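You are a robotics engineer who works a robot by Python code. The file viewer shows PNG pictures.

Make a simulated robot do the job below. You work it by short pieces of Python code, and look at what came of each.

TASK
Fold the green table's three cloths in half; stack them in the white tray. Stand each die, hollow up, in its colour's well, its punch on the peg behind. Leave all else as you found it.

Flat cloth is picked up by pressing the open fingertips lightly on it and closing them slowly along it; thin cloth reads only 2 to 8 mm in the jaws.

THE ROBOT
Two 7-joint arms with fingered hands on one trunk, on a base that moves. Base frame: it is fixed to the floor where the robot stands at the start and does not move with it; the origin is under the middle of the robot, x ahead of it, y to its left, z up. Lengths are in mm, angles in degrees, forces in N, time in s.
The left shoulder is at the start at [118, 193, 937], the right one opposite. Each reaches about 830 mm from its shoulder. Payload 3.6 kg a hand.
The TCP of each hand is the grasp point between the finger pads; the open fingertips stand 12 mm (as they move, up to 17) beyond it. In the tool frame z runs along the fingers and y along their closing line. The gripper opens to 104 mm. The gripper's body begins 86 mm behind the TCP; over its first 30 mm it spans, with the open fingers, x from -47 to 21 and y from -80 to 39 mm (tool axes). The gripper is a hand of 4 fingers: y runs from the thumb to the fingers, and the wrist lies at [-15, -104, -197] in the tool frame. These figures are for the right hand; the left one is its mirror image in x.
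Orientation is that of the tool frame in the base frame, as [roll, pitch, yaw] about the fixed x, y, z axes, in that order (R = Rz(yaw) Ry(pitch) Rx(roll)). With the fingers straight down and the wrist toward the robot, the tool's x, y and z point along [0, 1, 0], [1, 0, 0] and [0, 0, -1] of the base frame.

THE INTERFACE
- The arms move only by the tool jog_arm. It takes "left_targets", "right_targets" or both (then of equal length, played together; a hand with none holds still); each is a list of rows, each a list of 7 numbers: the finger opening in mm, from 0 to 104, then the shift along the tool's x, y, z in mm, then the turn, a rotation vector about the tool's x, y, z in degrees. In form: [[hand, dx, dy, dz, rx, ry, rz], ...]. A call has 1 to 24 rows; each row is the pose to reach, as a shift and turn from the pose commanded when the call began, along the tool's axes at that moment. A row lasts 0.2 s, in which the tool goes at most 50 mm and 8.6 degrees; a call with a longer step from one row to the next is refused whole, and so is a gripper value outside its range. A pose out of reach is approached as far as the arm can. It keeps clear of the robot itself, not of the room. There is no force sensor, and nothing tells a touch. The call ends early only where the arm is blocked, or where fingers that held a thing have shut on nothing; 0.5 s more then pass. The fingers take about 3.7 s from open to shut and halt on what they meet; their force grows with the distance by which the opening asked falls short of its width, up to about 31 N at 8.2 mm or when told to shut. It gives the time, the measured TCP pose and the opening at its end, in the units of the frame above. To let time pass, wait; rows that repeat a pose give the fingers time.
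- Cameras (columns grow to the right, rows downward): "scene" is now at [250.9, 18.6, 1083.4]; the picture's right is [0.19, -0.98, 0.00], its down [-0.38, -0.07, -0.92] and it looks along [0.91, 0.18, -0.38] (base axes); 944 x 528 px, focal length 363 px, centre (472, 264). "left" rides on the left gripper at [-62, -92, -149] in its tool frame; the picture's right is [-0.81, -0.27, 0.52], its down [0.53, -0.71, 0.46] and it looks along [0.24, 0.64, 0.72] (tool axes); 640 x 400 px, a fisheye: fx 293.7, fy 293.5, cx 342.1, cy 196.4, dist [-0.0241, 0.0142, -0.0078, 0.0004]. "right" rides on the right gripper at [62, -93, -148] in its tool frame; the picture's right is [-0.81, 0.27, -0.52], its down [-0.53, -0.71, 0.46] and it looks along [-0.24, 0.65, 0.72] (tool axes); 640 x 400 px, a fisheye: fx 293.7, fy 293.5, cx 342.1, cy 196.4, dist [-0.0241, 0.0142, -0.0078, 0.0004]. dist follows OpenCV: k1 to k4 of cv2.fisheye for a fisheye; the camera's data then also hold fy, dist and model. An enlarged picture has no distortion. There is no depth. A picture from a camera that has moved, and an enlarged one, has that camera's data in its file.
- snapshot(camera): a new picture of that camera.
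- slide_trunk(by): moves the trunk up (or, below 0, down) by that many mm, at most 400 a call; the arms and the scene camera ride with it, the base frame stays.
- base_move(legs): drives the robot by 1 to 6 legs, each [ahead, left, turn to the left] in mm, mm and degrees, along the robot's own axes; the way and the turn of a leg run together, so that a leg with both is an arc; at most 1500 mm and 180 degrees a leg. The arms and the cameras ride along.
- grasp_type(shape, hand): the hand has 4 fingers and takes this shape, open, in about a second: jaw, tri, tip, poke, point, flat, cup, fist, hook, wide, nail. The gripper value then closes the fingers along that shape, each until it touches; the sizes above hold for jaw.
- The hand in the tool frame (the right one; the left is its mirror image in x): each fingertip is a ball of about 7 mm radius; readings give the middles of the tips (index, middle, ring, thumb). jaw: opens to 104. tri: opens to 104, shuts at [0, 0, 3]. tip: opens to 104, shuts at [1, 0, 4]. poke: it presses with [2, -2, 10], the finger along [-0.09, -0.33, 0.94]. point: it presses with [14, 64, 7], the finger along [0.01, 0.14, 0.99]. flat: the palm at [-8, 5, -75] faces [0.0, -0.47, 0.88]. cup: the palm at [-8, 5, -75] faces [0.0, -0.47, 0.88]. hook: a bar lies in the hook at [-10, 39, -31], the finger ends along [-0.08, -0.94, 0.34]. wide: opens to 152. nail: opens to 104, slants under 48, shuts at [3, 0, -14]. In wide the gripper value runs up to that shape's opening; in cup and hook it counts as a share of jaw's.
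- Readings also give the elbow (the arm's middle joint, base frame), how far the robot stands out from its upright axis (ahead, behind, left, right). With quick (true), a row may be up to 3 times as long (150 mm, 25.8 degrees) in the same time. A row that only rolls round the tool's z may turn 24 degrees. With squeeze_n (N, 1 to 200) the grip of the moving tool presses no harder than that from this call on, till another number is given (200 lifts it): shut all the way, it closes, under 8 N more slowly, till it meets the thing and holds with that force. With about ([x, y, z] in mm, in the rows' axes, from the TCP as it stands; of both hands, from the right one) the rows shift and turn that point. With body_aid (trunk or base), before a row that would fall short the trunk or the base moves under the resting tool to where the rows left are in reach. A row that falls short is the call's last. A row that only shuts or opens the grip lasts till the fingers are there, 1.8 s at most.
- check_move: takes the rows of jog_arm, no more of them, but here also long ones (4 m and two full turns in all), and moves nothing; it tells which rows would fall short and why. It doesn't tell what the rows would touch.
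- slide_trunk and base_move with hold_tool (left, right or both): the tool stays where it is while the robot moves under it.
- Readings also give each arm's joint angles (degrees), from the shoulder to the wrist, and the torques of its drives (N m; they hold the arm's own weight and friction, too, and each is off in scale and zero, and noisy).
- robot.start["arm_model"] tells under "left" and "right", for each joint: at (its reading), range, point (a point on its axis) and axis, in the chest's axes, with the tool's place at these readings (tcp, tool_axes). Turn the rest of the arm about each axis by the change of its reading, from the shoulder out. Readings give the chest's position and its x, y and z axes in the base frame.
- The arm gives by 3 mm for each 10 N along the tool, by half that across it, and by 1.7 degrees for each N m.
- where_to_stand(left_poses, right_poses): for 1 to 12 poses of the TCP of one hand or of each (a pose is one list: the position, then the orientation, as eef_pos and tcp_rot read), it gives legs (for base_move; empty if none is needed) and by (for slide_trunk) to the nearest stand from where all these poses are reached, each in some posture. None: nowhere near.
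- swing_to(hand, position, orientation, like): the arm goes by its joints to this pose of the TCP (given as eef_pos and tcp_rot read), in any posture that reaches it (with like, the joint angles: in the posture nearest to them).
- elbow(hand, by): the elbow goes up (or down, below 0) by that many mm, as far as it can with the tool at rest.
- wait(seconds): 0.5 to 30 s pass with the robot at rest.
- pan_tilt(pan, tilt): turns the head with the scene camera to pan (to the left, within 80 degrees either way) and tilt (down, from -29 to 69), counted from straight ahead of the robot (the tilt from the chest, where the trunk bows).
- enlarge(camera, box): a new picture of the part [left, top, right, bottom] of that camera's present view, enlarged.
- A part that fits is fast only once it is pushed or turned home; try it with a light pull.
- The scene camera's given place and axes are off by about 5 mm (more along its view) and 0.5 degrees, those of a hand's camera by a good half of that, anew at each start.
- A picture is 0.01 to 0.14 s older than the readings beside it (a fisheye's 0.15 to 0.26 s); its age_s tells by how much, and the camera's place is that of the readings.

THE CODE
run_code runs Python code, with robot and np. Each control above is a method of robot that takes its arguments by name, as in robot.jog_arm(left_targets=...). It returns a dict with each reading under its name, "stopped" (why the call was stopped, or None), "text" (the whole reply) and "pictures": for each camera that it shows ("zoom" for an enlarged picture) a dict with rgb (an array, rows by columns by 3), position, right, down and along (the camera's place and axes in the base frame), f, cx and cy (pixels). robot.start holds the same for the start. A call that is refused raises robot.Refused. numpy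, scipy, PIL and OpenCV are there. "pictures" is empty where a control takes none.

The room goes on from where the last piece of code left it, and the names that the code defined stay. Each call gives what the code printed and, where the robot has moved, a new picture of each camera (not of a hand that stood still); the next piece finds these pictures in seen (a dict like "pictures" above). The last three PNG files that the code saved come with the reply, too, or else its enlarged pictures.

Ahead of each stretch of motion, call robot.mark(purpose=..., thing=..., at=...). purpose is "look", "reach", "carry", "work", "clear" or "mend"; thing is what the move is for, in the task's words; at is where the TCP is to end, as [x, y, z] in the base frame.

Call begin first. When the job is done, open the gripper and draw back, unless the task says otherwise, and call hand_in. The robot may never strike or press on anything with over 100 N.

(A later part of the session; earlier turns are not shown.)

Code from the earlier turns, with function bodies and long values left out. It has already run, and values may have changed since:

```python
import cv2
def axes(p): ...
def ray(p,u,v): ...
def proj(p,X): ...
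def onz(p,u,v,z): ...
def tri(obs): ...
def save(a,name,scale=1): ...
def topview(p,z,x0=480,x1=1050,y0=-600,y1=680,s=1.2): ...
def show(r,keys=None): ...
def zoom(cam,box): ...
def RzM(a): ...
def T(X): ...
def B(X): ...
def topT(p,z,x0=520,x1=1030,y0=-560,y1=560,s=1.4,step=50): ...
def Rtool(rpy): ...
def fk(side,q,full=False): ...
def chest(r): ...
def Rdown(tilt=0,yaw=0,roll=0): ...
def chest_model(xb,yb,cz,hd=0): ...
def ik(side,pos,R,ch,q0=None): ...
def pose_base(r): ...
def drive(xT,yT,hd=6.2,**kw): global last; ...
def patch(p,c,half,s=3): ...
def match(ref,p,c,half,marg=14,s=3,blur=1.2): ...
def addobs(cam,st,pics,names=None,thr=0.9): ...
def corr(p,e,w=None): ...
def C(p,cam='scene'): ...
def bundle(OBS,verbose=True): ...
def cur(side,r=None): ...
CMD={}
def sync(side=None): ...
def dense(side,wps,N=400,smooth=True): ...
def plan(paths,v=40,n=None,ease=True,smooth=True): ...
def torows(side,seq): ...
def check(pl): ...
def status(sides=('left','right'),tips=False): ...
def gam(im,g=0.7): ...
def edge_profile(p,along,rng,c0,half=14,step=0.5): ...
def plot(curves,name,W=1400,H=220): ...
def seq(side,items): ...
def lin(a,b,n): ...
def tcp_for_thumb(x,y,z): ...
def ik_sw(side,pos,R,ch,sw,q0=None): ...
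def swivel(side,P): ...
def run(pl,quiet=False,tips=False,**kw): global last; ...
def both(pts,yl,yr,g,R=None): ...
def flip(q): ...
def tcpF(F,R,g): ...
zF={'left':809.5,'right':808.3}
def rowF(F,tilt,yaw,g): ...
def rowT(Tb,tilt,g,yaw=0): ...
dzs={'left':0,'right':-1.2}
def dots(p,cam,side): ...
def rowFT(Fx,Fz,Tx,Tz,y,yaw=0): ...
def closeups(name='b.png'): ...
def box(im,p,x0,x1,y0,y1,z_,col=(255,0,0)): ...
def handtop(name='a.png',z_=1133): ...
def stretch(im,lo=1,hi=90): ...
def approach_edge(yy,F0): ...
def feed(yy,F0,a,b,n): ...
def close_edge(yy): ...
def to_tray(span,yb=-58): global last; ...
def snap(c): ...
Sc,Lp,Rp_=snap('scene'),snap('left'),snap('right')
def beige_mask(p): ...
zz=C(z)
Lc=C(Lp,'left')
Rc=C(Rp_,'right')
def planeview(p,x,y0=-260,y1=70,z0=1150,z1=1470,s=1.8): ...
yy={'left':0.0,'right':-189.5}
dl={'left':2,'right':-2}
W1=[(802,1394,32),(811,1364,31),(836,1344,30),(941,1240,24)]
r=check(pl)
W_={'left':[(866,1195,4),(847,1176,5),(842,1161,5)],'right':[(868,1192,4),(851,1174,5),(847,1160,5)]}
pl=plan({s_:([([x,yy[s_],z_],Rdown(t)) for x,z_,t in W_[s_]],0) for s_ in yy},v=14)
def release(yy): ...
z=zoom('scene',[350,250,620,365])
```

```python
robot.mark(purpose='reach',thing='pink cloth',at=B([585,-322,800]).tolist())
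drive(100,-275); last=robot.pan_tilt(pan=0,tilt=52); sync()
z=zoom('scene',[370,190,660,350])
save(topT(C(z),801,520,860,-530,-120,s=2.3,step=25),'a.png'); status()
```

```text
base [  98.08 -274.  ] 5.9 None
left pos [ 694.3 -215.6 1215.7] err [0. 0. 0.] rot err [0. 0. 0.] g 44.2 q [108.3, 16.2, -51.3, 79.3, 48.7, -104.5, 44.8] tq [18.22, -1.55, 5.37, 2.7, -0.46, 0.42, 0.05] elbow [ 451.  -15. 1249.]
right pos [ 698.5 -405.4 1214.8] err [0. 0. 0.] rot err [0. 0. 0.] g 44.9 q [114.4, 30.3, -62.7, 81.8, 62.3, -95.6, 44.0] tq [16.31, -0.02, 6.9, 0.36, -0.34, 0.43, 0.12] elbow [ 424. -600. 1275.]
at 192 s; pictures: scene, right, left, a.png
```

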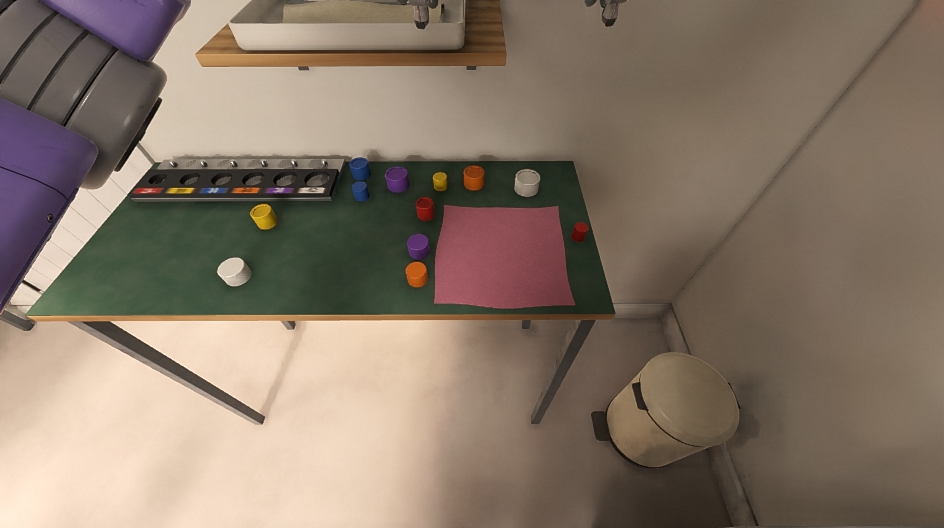

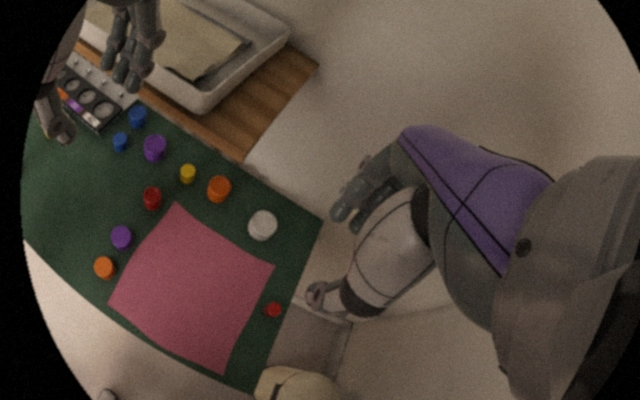

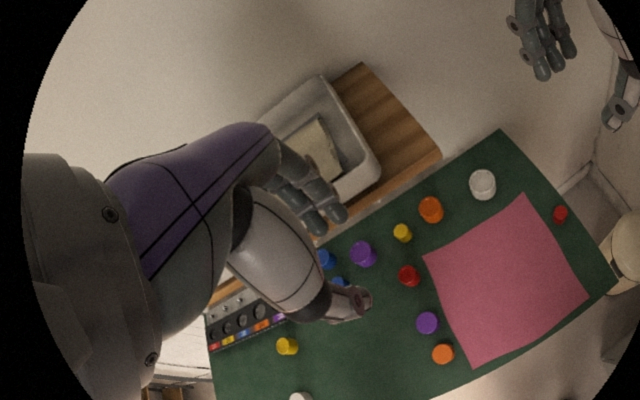

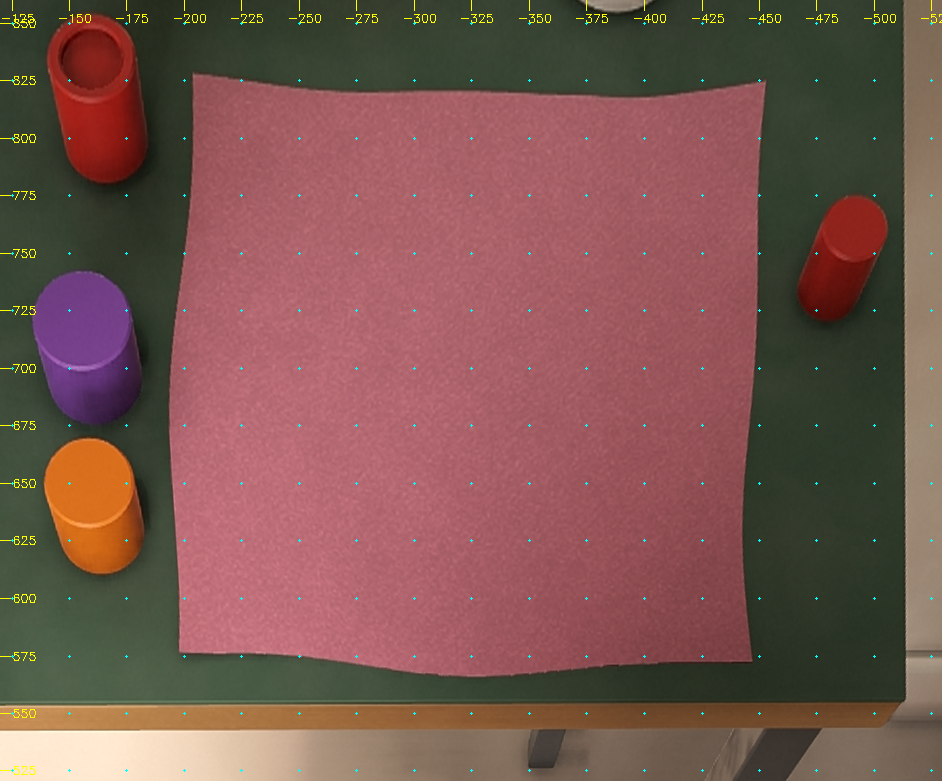

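```python
yy={'left':-231,'right':-415}; F0={'left':630,'right':627}
paths={}
for s_ in yy:
    e=rowFT(F0[s_],zF[s_]+12,541,803+dzs[s_],yy[s_]); paths[s_]=([([625,0.3*CMD[s_][0][1]+0.7*yy[s_],1030],Rdown(8)),(e[0],e[1])],e[2])
pl=plan(paths,v=42)
for s_ in yy:
    d=dzs[s_]; zf=zF[s_]; y=yy[s_]
    pl[s_]+=[rowFT(F0[s_],zf+3,543,794+d,y),rowFT(F0[s_],zf-1.5,544.5,789.5+d,y),rowFT(F0[s_],zf-4,545,787+d,y)]
r=check(pl)
if 'every row' in r['text'] and run(pl,tips=True):
    robot.mark(purpose='work',thing='pink cloth',at=B([566,-323,800]).tolist())
    pl={s_:[rowFT(x,zF[s_]-4,544,786+dzs[s_],yy[s_]) for x in np.linspace(F0[s_],588,11)[1:]] for s_ in yy}
    run(pl,tips=True); closeups()
```

```text
check: every row is in reach
left fingertips at the last pose, as now bent (base frame): [[639.0, -169.0, 802.0], [637.0, -152.0, 802.0], [635.0, -135.0, 806.0], [579.0, -169.0, 790.0]]
right fingertips at the last pose, as now bent (base frame): [[656.0, -340.0, 801.0], [658.0, -357.0, 801.0], [659.0, -374.0, 805.0], [599.0, -352.0, 789.0]]
left pos [ 587.2 -230.8  802.1] err [0.5 0.2 2.4] rot err [ 0.2 -0.7 -0. ] g 72.5 q [58.5, 28.6, -78.0, 101.5, -7.2, -71.5, 81.7] tq [9.12, -0.61, 3.52, 4.47, 0.12, 0.3, 0.08] elbow [ 327.   45. 1019.]
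   tips [[-5.5, 43.2, 3.5], [10.9, 43.5, 2.8], [28.6, 43.3, -0.1], [0.0, -44.3, 2.8]]
right pos [ 585.5 -414.4  800.8] err [0.3 0.6 2.3] rot err [-0.1 -0.5  0.1] g 68.8 q [61.5, 45.4, -82.4, 107.0, -5.2, -60.9, 86.9] tq [8.38, 2.84, 4.8, 2.28, -0.08, 0.05, 0.15] elbow [ 303. -667. 1064.]
   tips [[5.4, 42.9, 3.4], [-11.6, 41.6, 2.5], [-28.2, 41.5, 0.8], [-0.6, -42.8, 2.8]]
left pos [ 564.5 -232.3  800.7] err [-0.  -1.3  1.8] rot err [-0.4 -0.4 -0.1] g 33.4 q [52.5, 29.9, -82.5, 104.0, -27.9, -72.7, 92.0] tq [9.36, -0.84, 3.65, 5.09, -0.21, 0.09, -0.02] elbow [ 299.   51. 1003.]
   tips [[-5.6, 23.8, 2.9], [11.7, 27.3, 1.8], [26.5, 22.9, -0.3], [0.2, -16.3, 1.6]]
right pos [ 565.  -414.1  799.6] err [0.5 0.9 1.9] rot err [-0.2 -0.2 -0.1] g 45.4 q [53.8, 46.3, -83.8, 109.2, -27.6, -63.5, 98.2] tq [6.8, 4.3, 4.13, 3.19, -0.03, -0.16, 0.04] elbow [ 274. -671. 1047.]
   tips [[6.0, 24.3, 4.1], [-11.7, 28.2, 2.8], [-28.4, 23.9, 1.4], [0.1, -35.8, 2.8]]
at 198 s; pictures: scene, right, left, b.png
```

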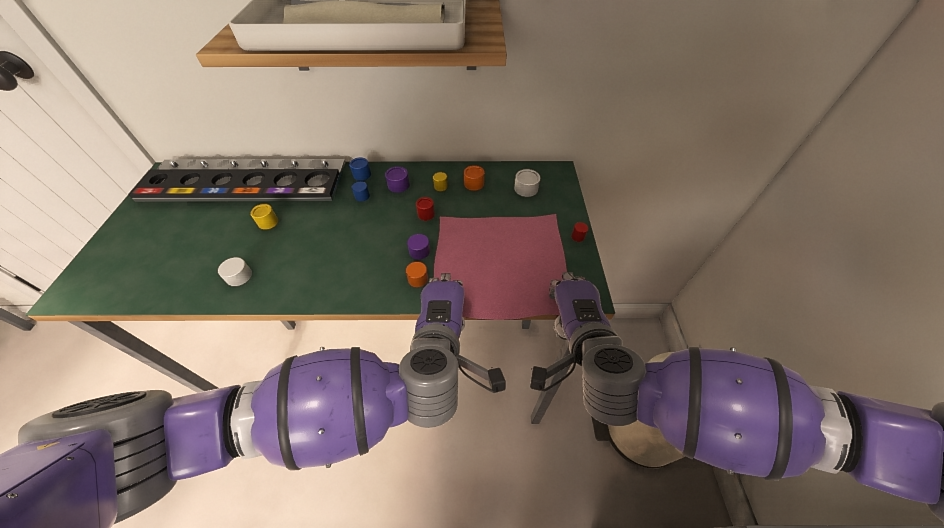

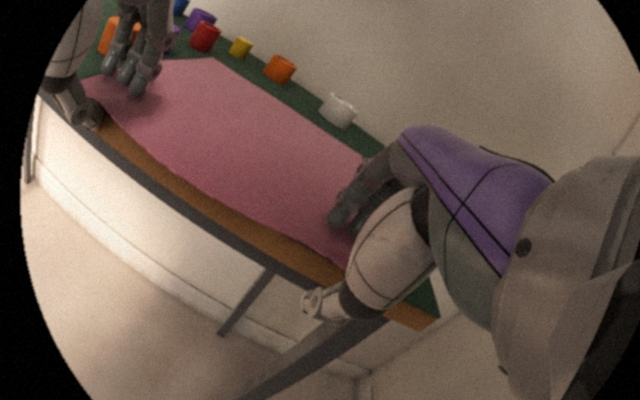

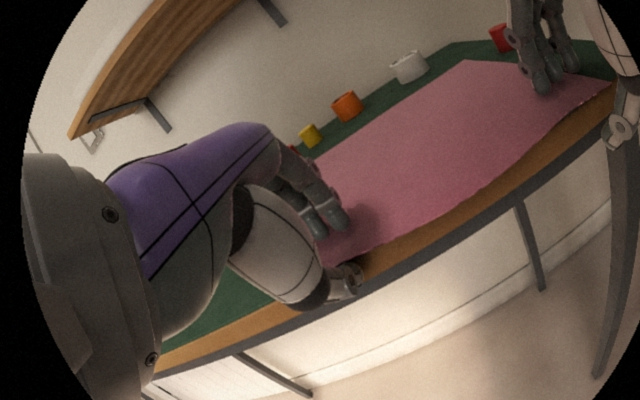

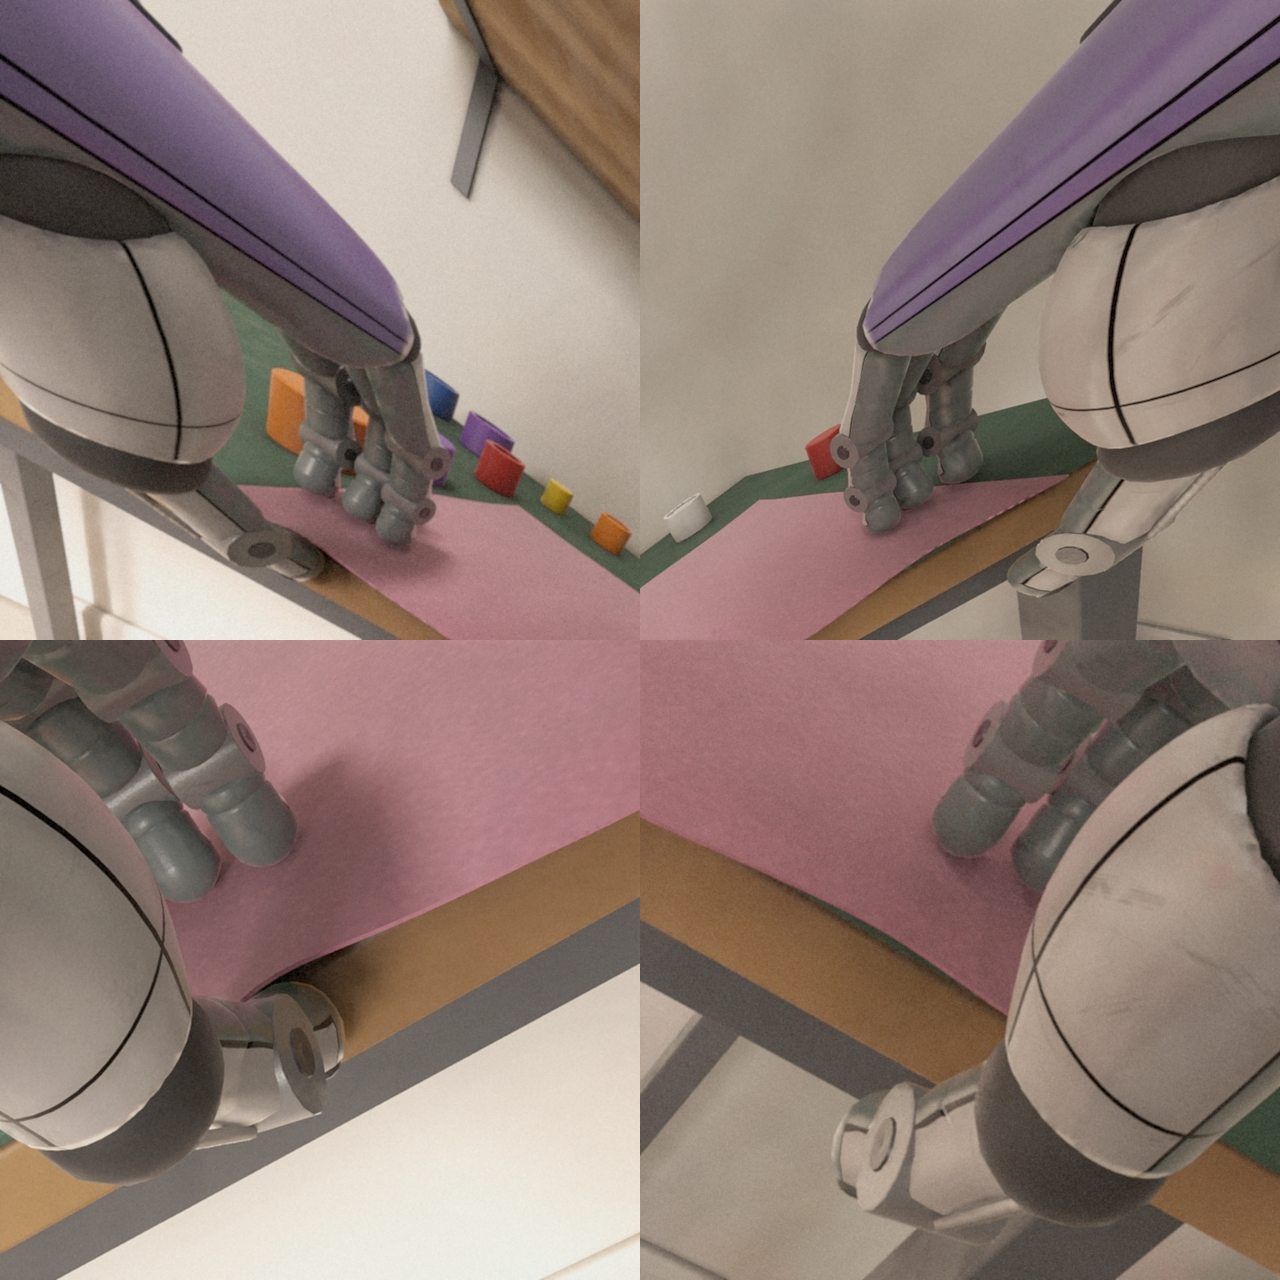

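```python
import inspect
closeups('b.png')
Lp=snap('left'); Rp=snap('right'); Sp=snap('scene')
save(np.hstack([gam(Lp['rgb']),gam(Rp['rgb'])]),'a.png')
save(gam(topT(C(Sp,'scene'),801,500,900,-520,-100,s=2.2,step=25)),'c.png')
status(tips=True)
```

```text
left pos [ 564.5 -232.3  800.7] err [-0.  -1.3  1.8] rot err [-0.4 -0.4 -0.1] g 33.4 q [52.5, 29.9, -82.5, 104.0, -27.9, -72.7, 92.0] tq [9.36, -0.84, 3.65, 5.09, -0.21, 0.09, -0.02] elbow [ 299.   51. 1003.]
   tips [[-5.6, 23.8, 2.9], [11.7, 27.3, 1.8], [26.5, 22.9, -0.3], [0.2, -16.3, 1.6]]
right pos [ 565.  -414.1  799.6] err [0.5 0.9 1.9] rot err [-0.2 -0.2 -0.1] g 45.4 q [53.8, 46.3, -83.8, 109.2, -27.6, -63.5, 98.2] tq [6.8, 4.3, 4.13, 3.19, -0.03, -0.16, 0.04] elbow [ 274. -671. 1047.]
   tips [[6.0, 24.3, 4.1], [-11.7, 28.2, 2.8], [-28.4, 23.9, 1.4], [0.1, -35.8, 2.8]]
at 198 s; pictures: b.png, a.png, c.png
```

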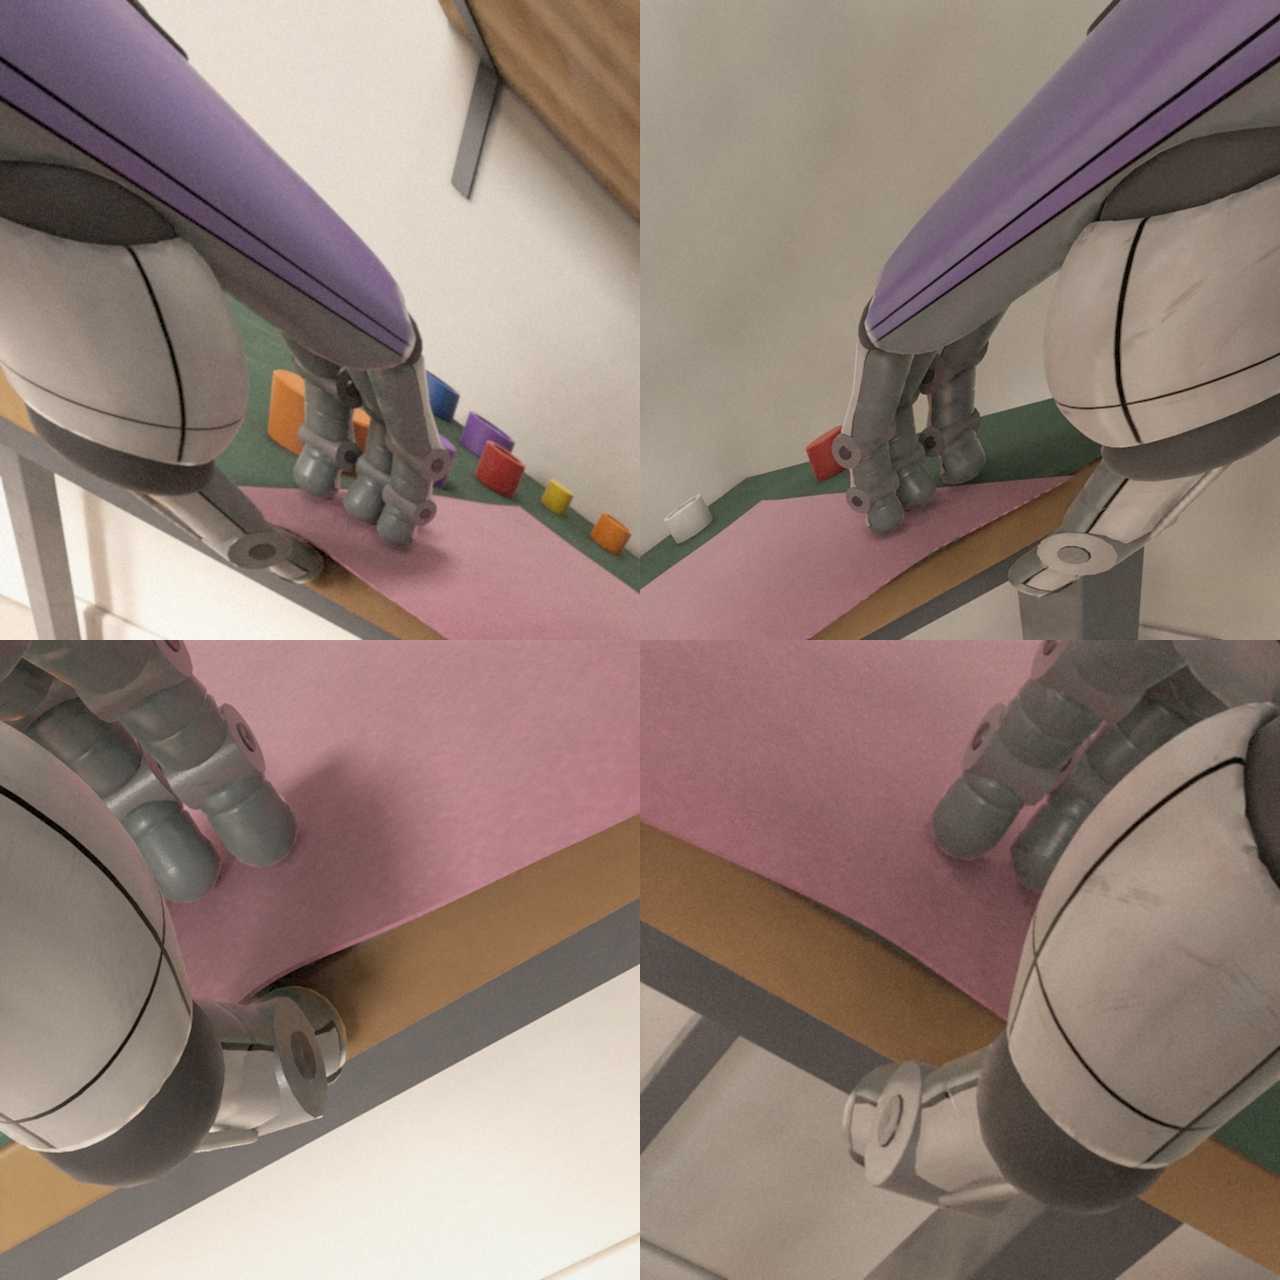

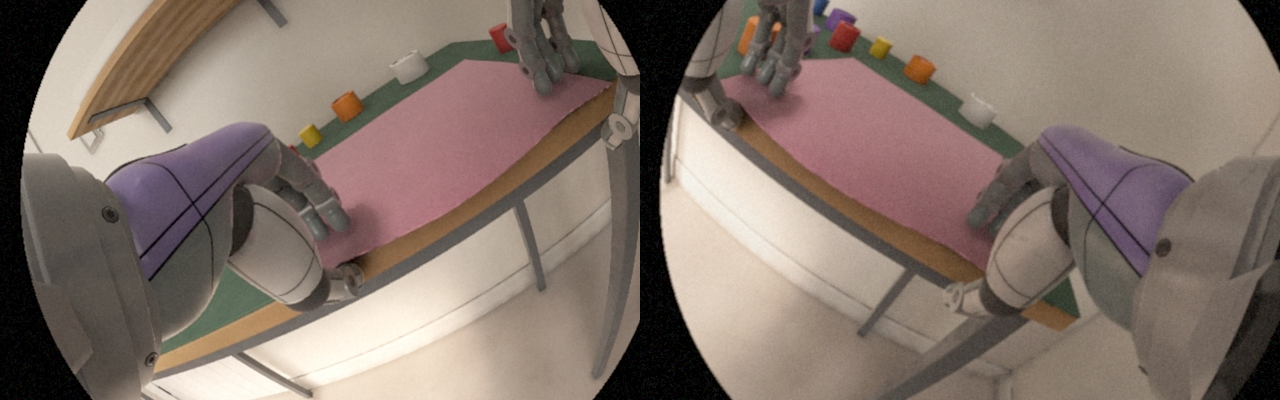

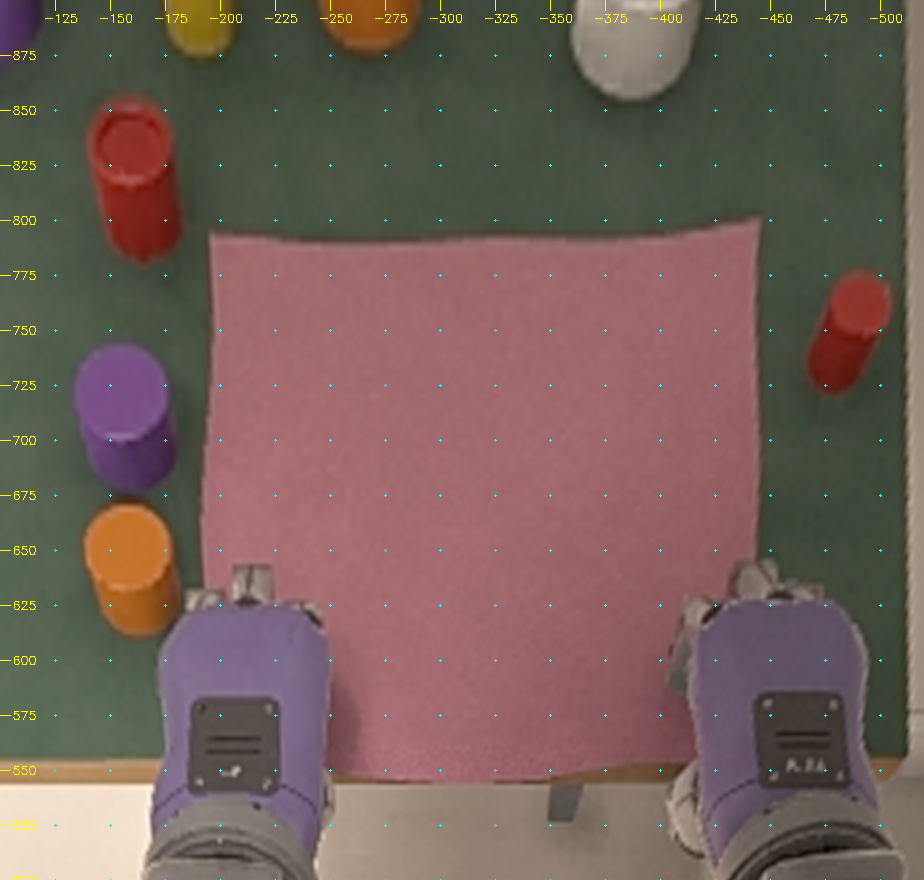

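```python
robot.mark(purpose='work',thing='pink cloth',at=B([565,-323,800]).tolist())
pl={}
for s_ in yy:
    d=dzs[s_]; zf=zF[s_]; y=yy[s_]
    q=[rowFT(589,zf+3,542,791+d,y),rowFT(592,zf+10,540.5,798+d,y)]
    q+=[rowFT(x,zf+10,540.5,799+d,y) for x in (597,602,607,611)]
    q+=[rowFT(612,zf+3,542,792+d,y),rowFT(612,zf-1.5,543.5,788+d,y),rowFT(612,zf-4,544,785.5+d,y)]
    q+=[rowFT(x,zf-4,544,785.5+d,y) for x in np.linspace(612,588,7)[1:]]
    pl[s_]=q
for p_,R_,g_ in pl['left']: print(p_.round(1),round(g_,1))
r=check(pl)
if 'every row' in r['text']:
    run(pl,tips=True)
closeups('b.png')
```

```text
[ 564.  -231.   804.9] 36.7
[ 564.8 -231.   812. ] 40.8
[ 567.5 -231.   812.5] 45.1
[ 570.1 -231.   812.6] 49.8
[ 572.7 -231.   812.6] 54.6
[ 574.7 -231.   812.6] 58.4
[ 576.  -231.   805.6] 57.9
[ 576.7 -231.   801.3] 56.4
[ 577.  -231.   798.8] 55.9
[ 574.9 -231.   798.8] 52.0
[ 572.8 -231.   798.8] 48.2
[ 570.8 -231.   798.8] 44.5
[ 568.7 -231.   798.7] 40.7
[ 566.6 -231.   798.7] 37.0
[ 564.5 -231.   798.7] 33.3
check: every row is in reach
left fingertips at the last pose, as now bent (base frame): [[610.0, -172.0, 805.0], [610.0, -155.0, 807.0], [602.0, -140.0, 808.0], [572.0, -170.0, 789.0]]
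right fingertips at the last pose, as now bent (base frame): [[628.0, -343.0, 804.0], [633.0, -359.0, 805.0], [629.0, -377.0, 806.0], [586.0, -352.0, 786.0]]
left pos [ 565.6 -232.1  801.8] err [ 1.2 -1.1  3.1] rot err [-0.3 -0.3 -0.1] g 31.3 q [52.4, 29.9, -82.2, 104.2, -28.4, -72.6, 91.8] tq [7.7, -0.81, 2.29, 4.86, 0.32, 0.04, 0.0] elbow [ 298.   51. 1002.]
   tips [[-5.3, 21.8, 3.2], [11.6, 27.2, 5.1], [27.2, 18.4, -0.6], [0.3, -19.2, 1.5]]
right pos [ 565.7 -414.1  800.6] err [1.2 0.9 3.1] rot err [ 0.1 -0.5 -0. ] g 29.4 q [53.2, 46.4, -83.3, 109.3, -28.7, -63.4, 98.6] tq [7.16, 4.29, 3.6, 2.73, 0.26, -0.02, 0.0] elbow [ 273. -670. 1045.]
   tips [[6.0, 21.3, 4.1], [-11.4, 23.5, 3.9], [-27.9, 16.9, -0.5], [0.3, -19.1, 2.3]]
at 202 s; pictures: scene, right, b.png
```

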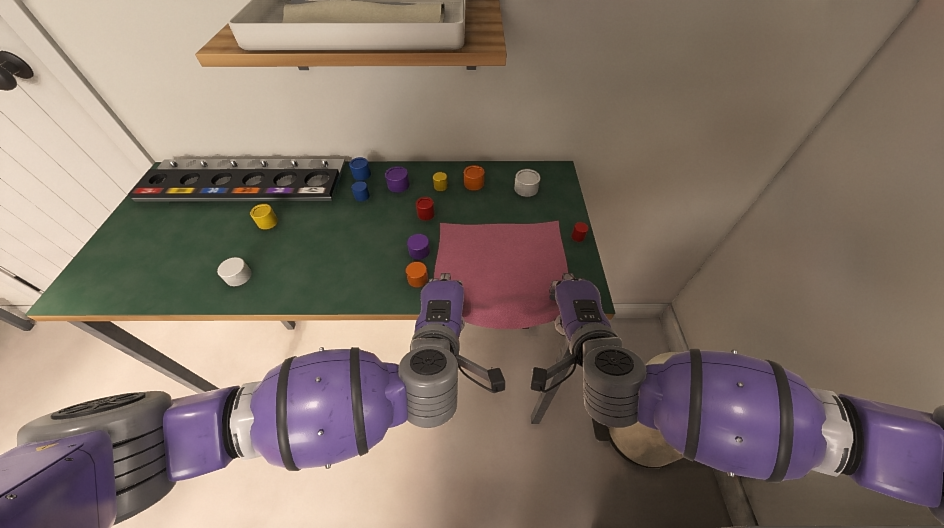

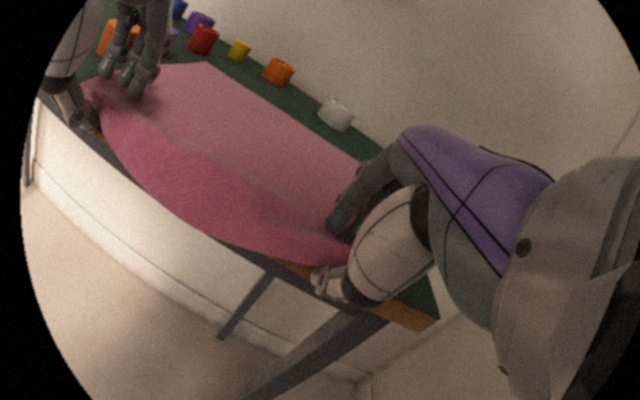

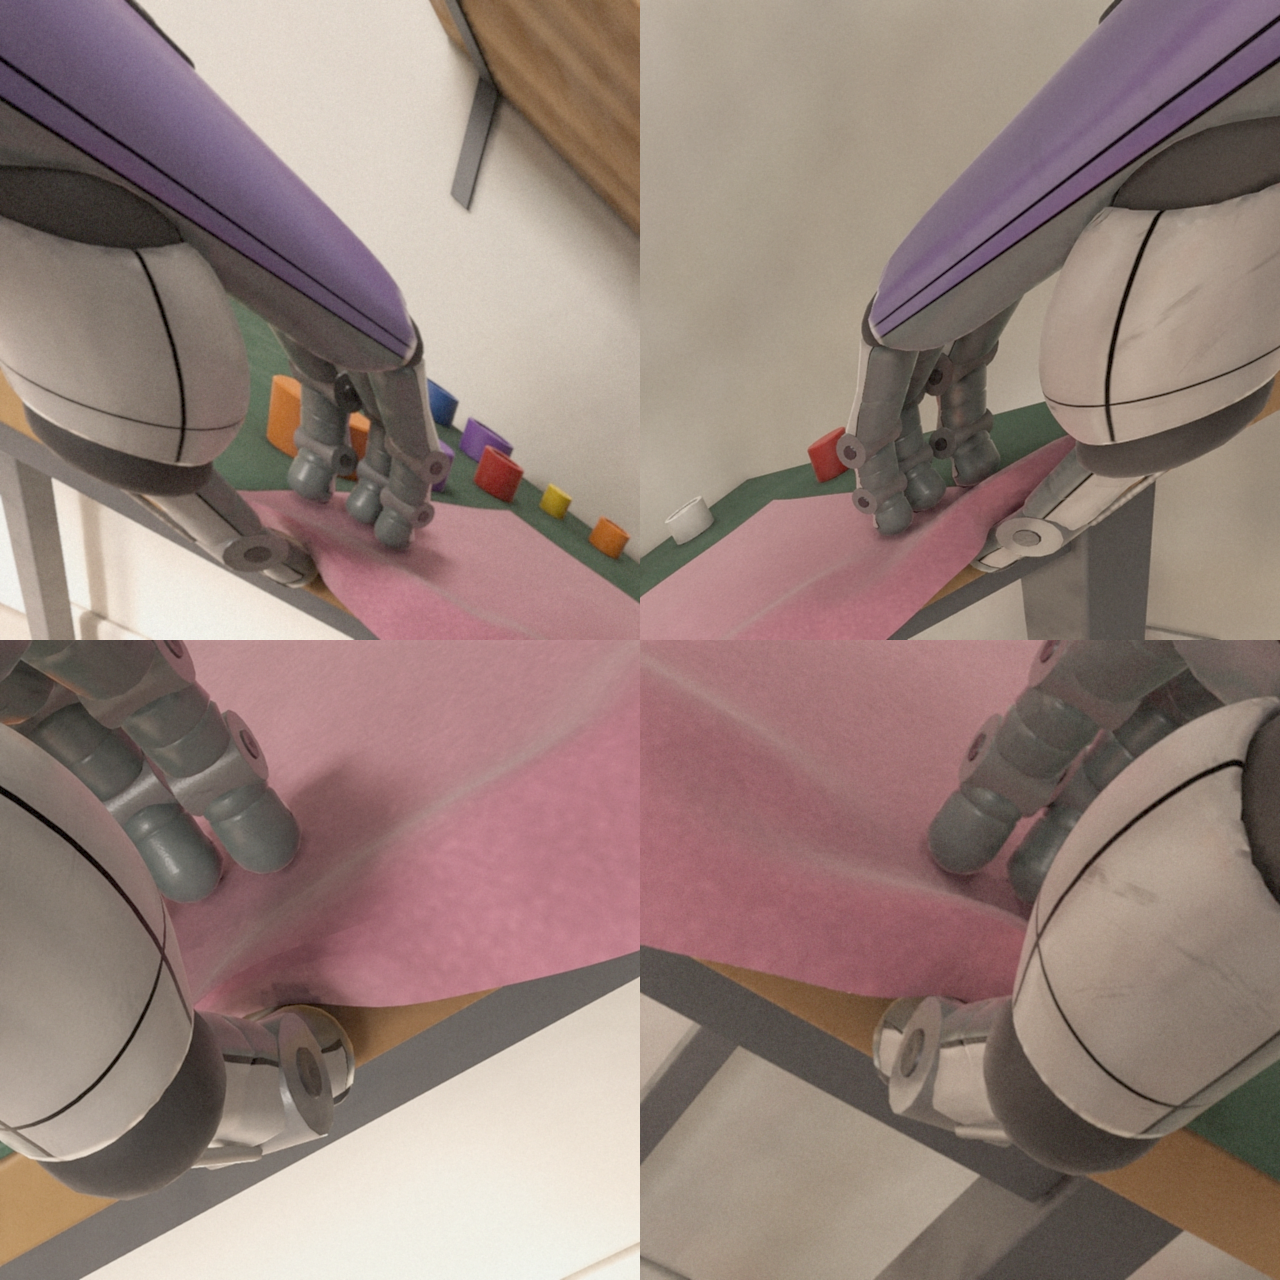

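```python
robot.mark(purpose='reach',thing='pink cloth',at=B([551,-323,812]).tolist())
pl=close_edge(yy)
r=check(pl)
if 'every row' in r['text']:
    run(pl,tips=True)
closeups('b.png')
```

```text
check: every row is in reach
left fingertips at the last pose, as now bent (base frame): [[593.0, -174.0, 825.0], [596.0, -156.0, 826.0], [584.0, -142.0, 826.0], [557.0, -172.0, 805.0]]
right fingertips at the last pose, as now bent (base frame): [[611.0, -344.0, 823.0], [615.0, -361.0, 824.0], [609.0, -379.0, 824.0], [577.0, -354.0, 804.0]]
left pos [ 550.6 -231.4  816.6] err [ 0.7 -0.4  0.1] rot err [-0.1 -0.   0.2] g 1.1 q [49.4, 30.7, -83.3, 107.3, -37.5, -76.0, 93.9] tq [8.64, -0.86, 3.25, 5.5, -0.64, -0.04, 0.01] elbow [285.  55. 996.]
   tips [[-6.8, 7.2, 3.4], [10.7, 6.0, 2.0], [28.1, 3.1, 0.9], [-0.3, -6.2, 1.3]]
right pos [ 550.  -414.5  814.9] err [ 0.1  0.5 -0.4] rot err [0.1 0.2 0.1] g 0.0 q [49.5, 47.9, -83.3, 112.7, -38.0, -66.5, 101.6] tq [8.32, 4.34, 5.1, 3.8, -0.76, -0.17, 0.13] elbow [ 257. -677. 1042.]
   tips [[7.1, 6.3, 5.3], [-10.5, 5.4, 5.8], [-27.9, 0.4, 0.7], [0.0, -8.8, 4.8]]
at 204 s; pictures: scene, right, left, b.png
```

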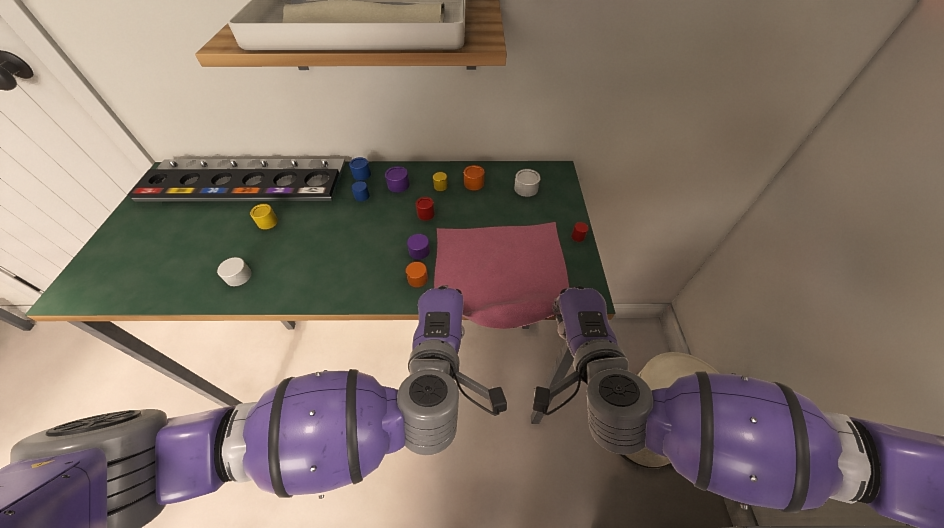

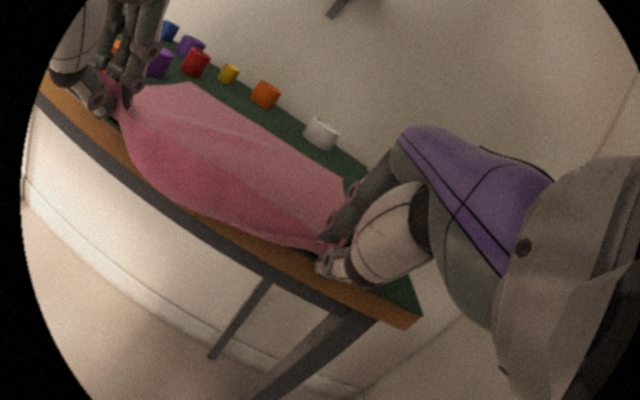

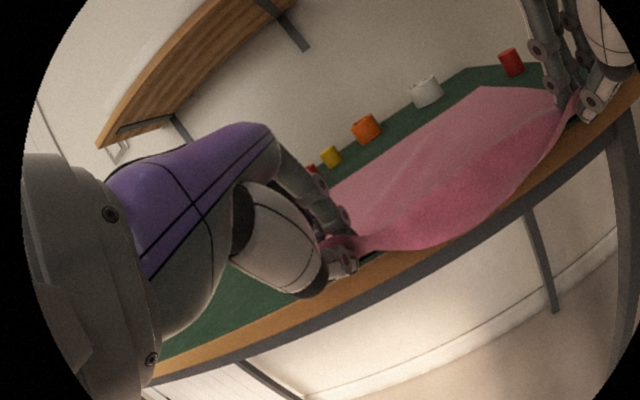

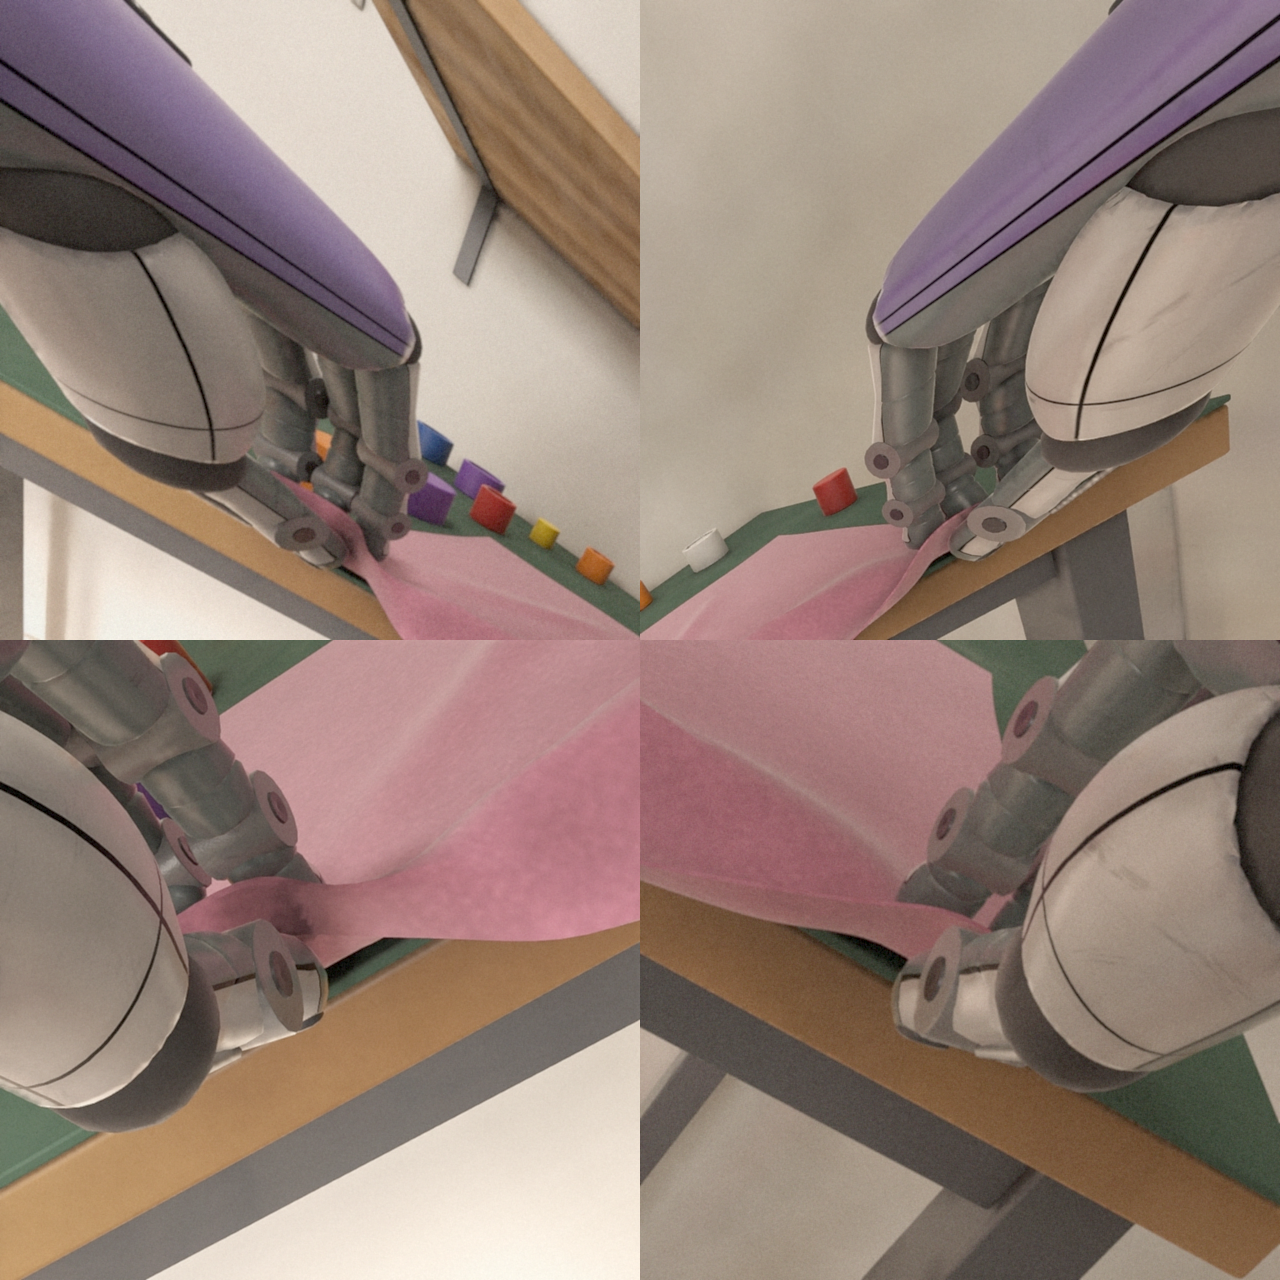

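```python
robot.mark(purpose='carry',thing='pink cloth',at=B([615,-323,950]).tolist())
pl=plan({s_:([([572,yy[s_],860],Rdown(27)),([615,yy[s_],950],Rdown(24))],0) for s_ in yy},v=24)
r=check(pl)
if 'every row' in r['text']:
    run(pl,tips=True)
closeups('b.png')
```

```text
check: every row is in reach
left fingertips at the last pose, as now bent (base frame): [[646.0, -169.0, 950.0], [641.0, -152.0, 950.0], [636.0, -136.0, 950.0], [632.0, -164.0, 947.0]]
right fingertips at the last pose, as now bent (base frame): [[663.0, -338.0, 948.0], [664.0, -356.0, 946.0], [659.0, -374.0, 950.0], [650.0, -346.0, 942.0]]
left pos [ 614.8 -231.7  950.5] err [-0.2 -0.7  0.5] rot err [-0.2 -0.2  0.1] g 0.0 q [66.2, 31.1, -71.2, 118.1, -5.5, -84.2, 74.8] tq [12.62, 0.32, 5.89, 4.21, -1.17, -0.43, -0.05] elbow [ 352.   57. 1052.]
   tips [[-7.0, 7.2, 4.9], [11.1, 4.9, 2.6], [27.2, -0.3, 0.4], [1.3, -3.2, 0.8]]
right pos [ 615.2 -413.3  950.8] err [0.2 1.7 0.8] rot err [0.1 0.  0.2] g 0.0 q [70.5, 51.0, -75.1, 123.6, 0.7, -71.4, 80.3] tq [10.87, 5.3, 7.22, 1.79, -0.98, -0.46, 0.0] elbow [ 314. -690. 1107.]
   tips [[6.8, 3.3, 3.8], [-9.7, 3.9, 4.7], [-27.1, -1.0, 0.0], [-2.1, -5.1, 3.2]]
at 207 s; pictures: scene, right, left, b.png
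```

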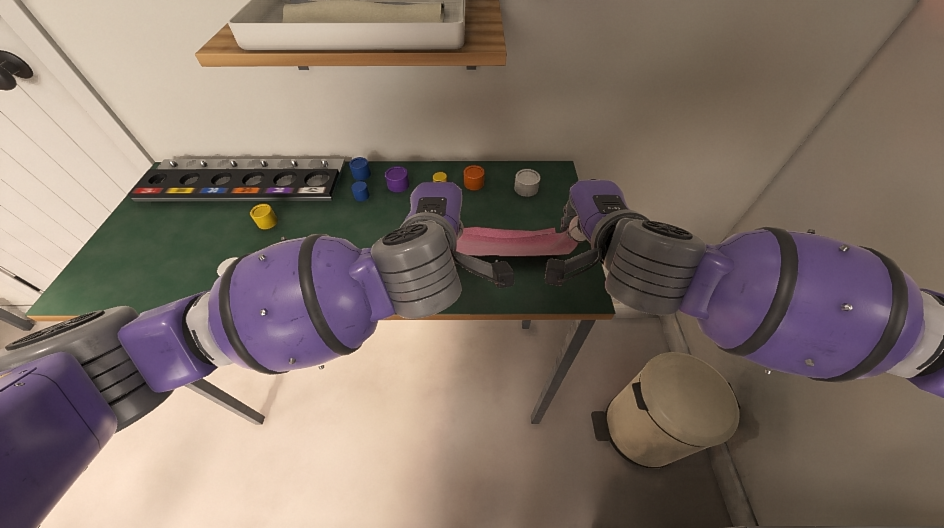

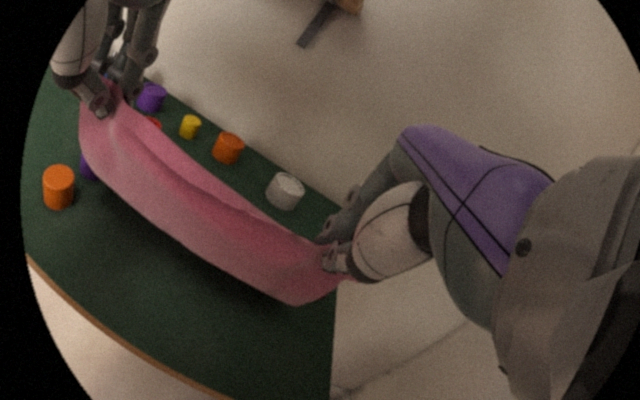

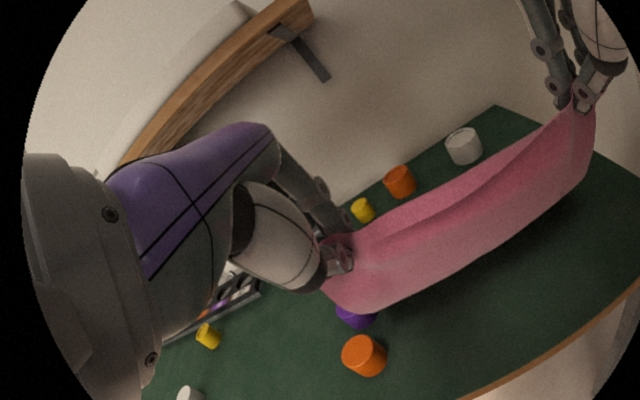

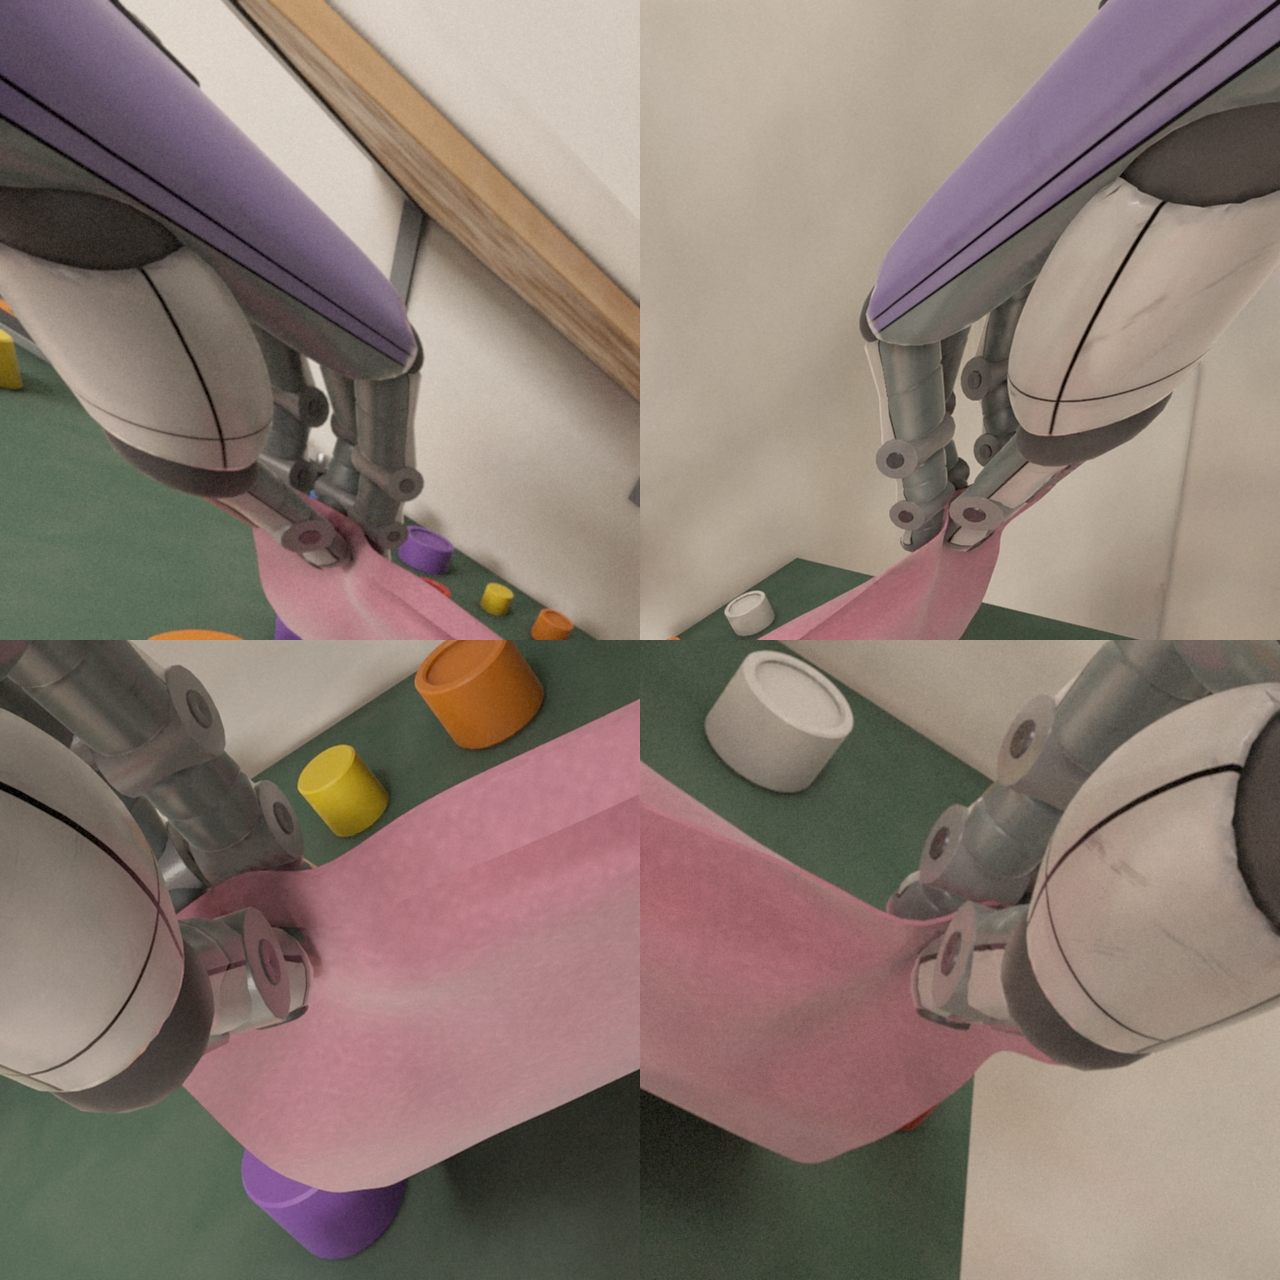

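```python
robot.mark(purpose='carry',thing='pink cloth',at=B([778,-97,1428]).tolist())
to_tray(184)
Sp=snap('scene'); Lp=snap('left'); Rp=snap('right')
save(np.hstack([gam(planeview(C(p,c),785)) for p,c in((Sp,'scene'),(Lp,'left'),(Rp,'right'))]),'a.png')
save(np.hstack([gam(Lp['rgb']),gam(Rp['rgb'])]),'b.png')
```

```text
check: every row is in reach
left fingertips at the last pose, as now bent (base frame): [[675.0, -154.0, 1428.0], [670.0, -136.0, 1428.0], [663.0, -121.0, 1427.0], [663.0, -147.0, 1425.0]]
right fingertips at the last pose, as now bent (base frame): [[690.0, -323.0, 1426.0], [693.0, -339.0, 1426.0], [688.0, -359.0, 1427.0], [683.0, -333.0, 1423.0]]
left pos [ 644.3 -220.  1428. ] err [-1.5 -0.6  0. ] rot err [ 0.   0.3 -0.3] g 0.0 q [121.7, 15.7, -42.9, 95.7, 34.2, -108.4, 45.7] tq [15.16, 0.74, 4.72, 0.68, -1.24, 0.23, -0.05] elbow [ 441.  -15. 1322.]
   tips [[-7.0, 7.2, 4.9], [11.1, 4.9, 2.6], [27.2, -0.3, 0.4], [1.3, -3.2, 0.8]]
right pos [ 644.9 -402.  1427.9] err [-1.   1.4 -0.1] rot err [-0.1  0.3 -0. ] g 0.0 q [126.6, 32.9, -50.7, 99.7, 48.9, -99.1, 47.8] tq [13.35, 1.54, 6.06, -1.77, -1.07, 0.13, -0.05] elbow [ 402. -615. 1336.]
   tips [[6.8, 3.3, 3.8], [-9.7, 3.9, 4.7], [-27.1, -1.0, 0.0], [-2.1, -5.1, 3.2]]
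base [231.31 -56.91] 5.5 None
left pos [ 779.8   -6.9 1428.3] err [0. 0. 0.] rot err [0. 0. 0.] g 0.0 q [121.7, 15.7, -42.9, 95.6, 34.1, -108.3, 45.6] tq [15.54, 0.57, 4.86, 0.4, -1.18, 0.16, -0.07] elbow [ 577.  200. 1323.]
   tips [[-7.0, 7.2, 4.9], [11.1, 4.9, 2.6], [27.2, -0.3, 0.4], [1.3, -3.2, 0.8]]
right pos [ 778.9 -189.1 1428.6] err [0. 0. 0.] rot err [0. 0. 0.] g 0.0 q [126.6, 32.8, -50.7, 99.6, 48.9, -99.1, 47.7] tq [13.17, 1.09, 5.76, -2.17, -1.09, 0.1, 0.0] elbow [ 534. -401. 1336.]
   tips [[6.8, 3.3, 3.8], [-9.7, 3.9, 4.7], [-27.1, -1.0, 0.0], [-2.1, -5.1, 3.2]]
at 215 s; pictures: scene, right, left, a.png, b.png
```

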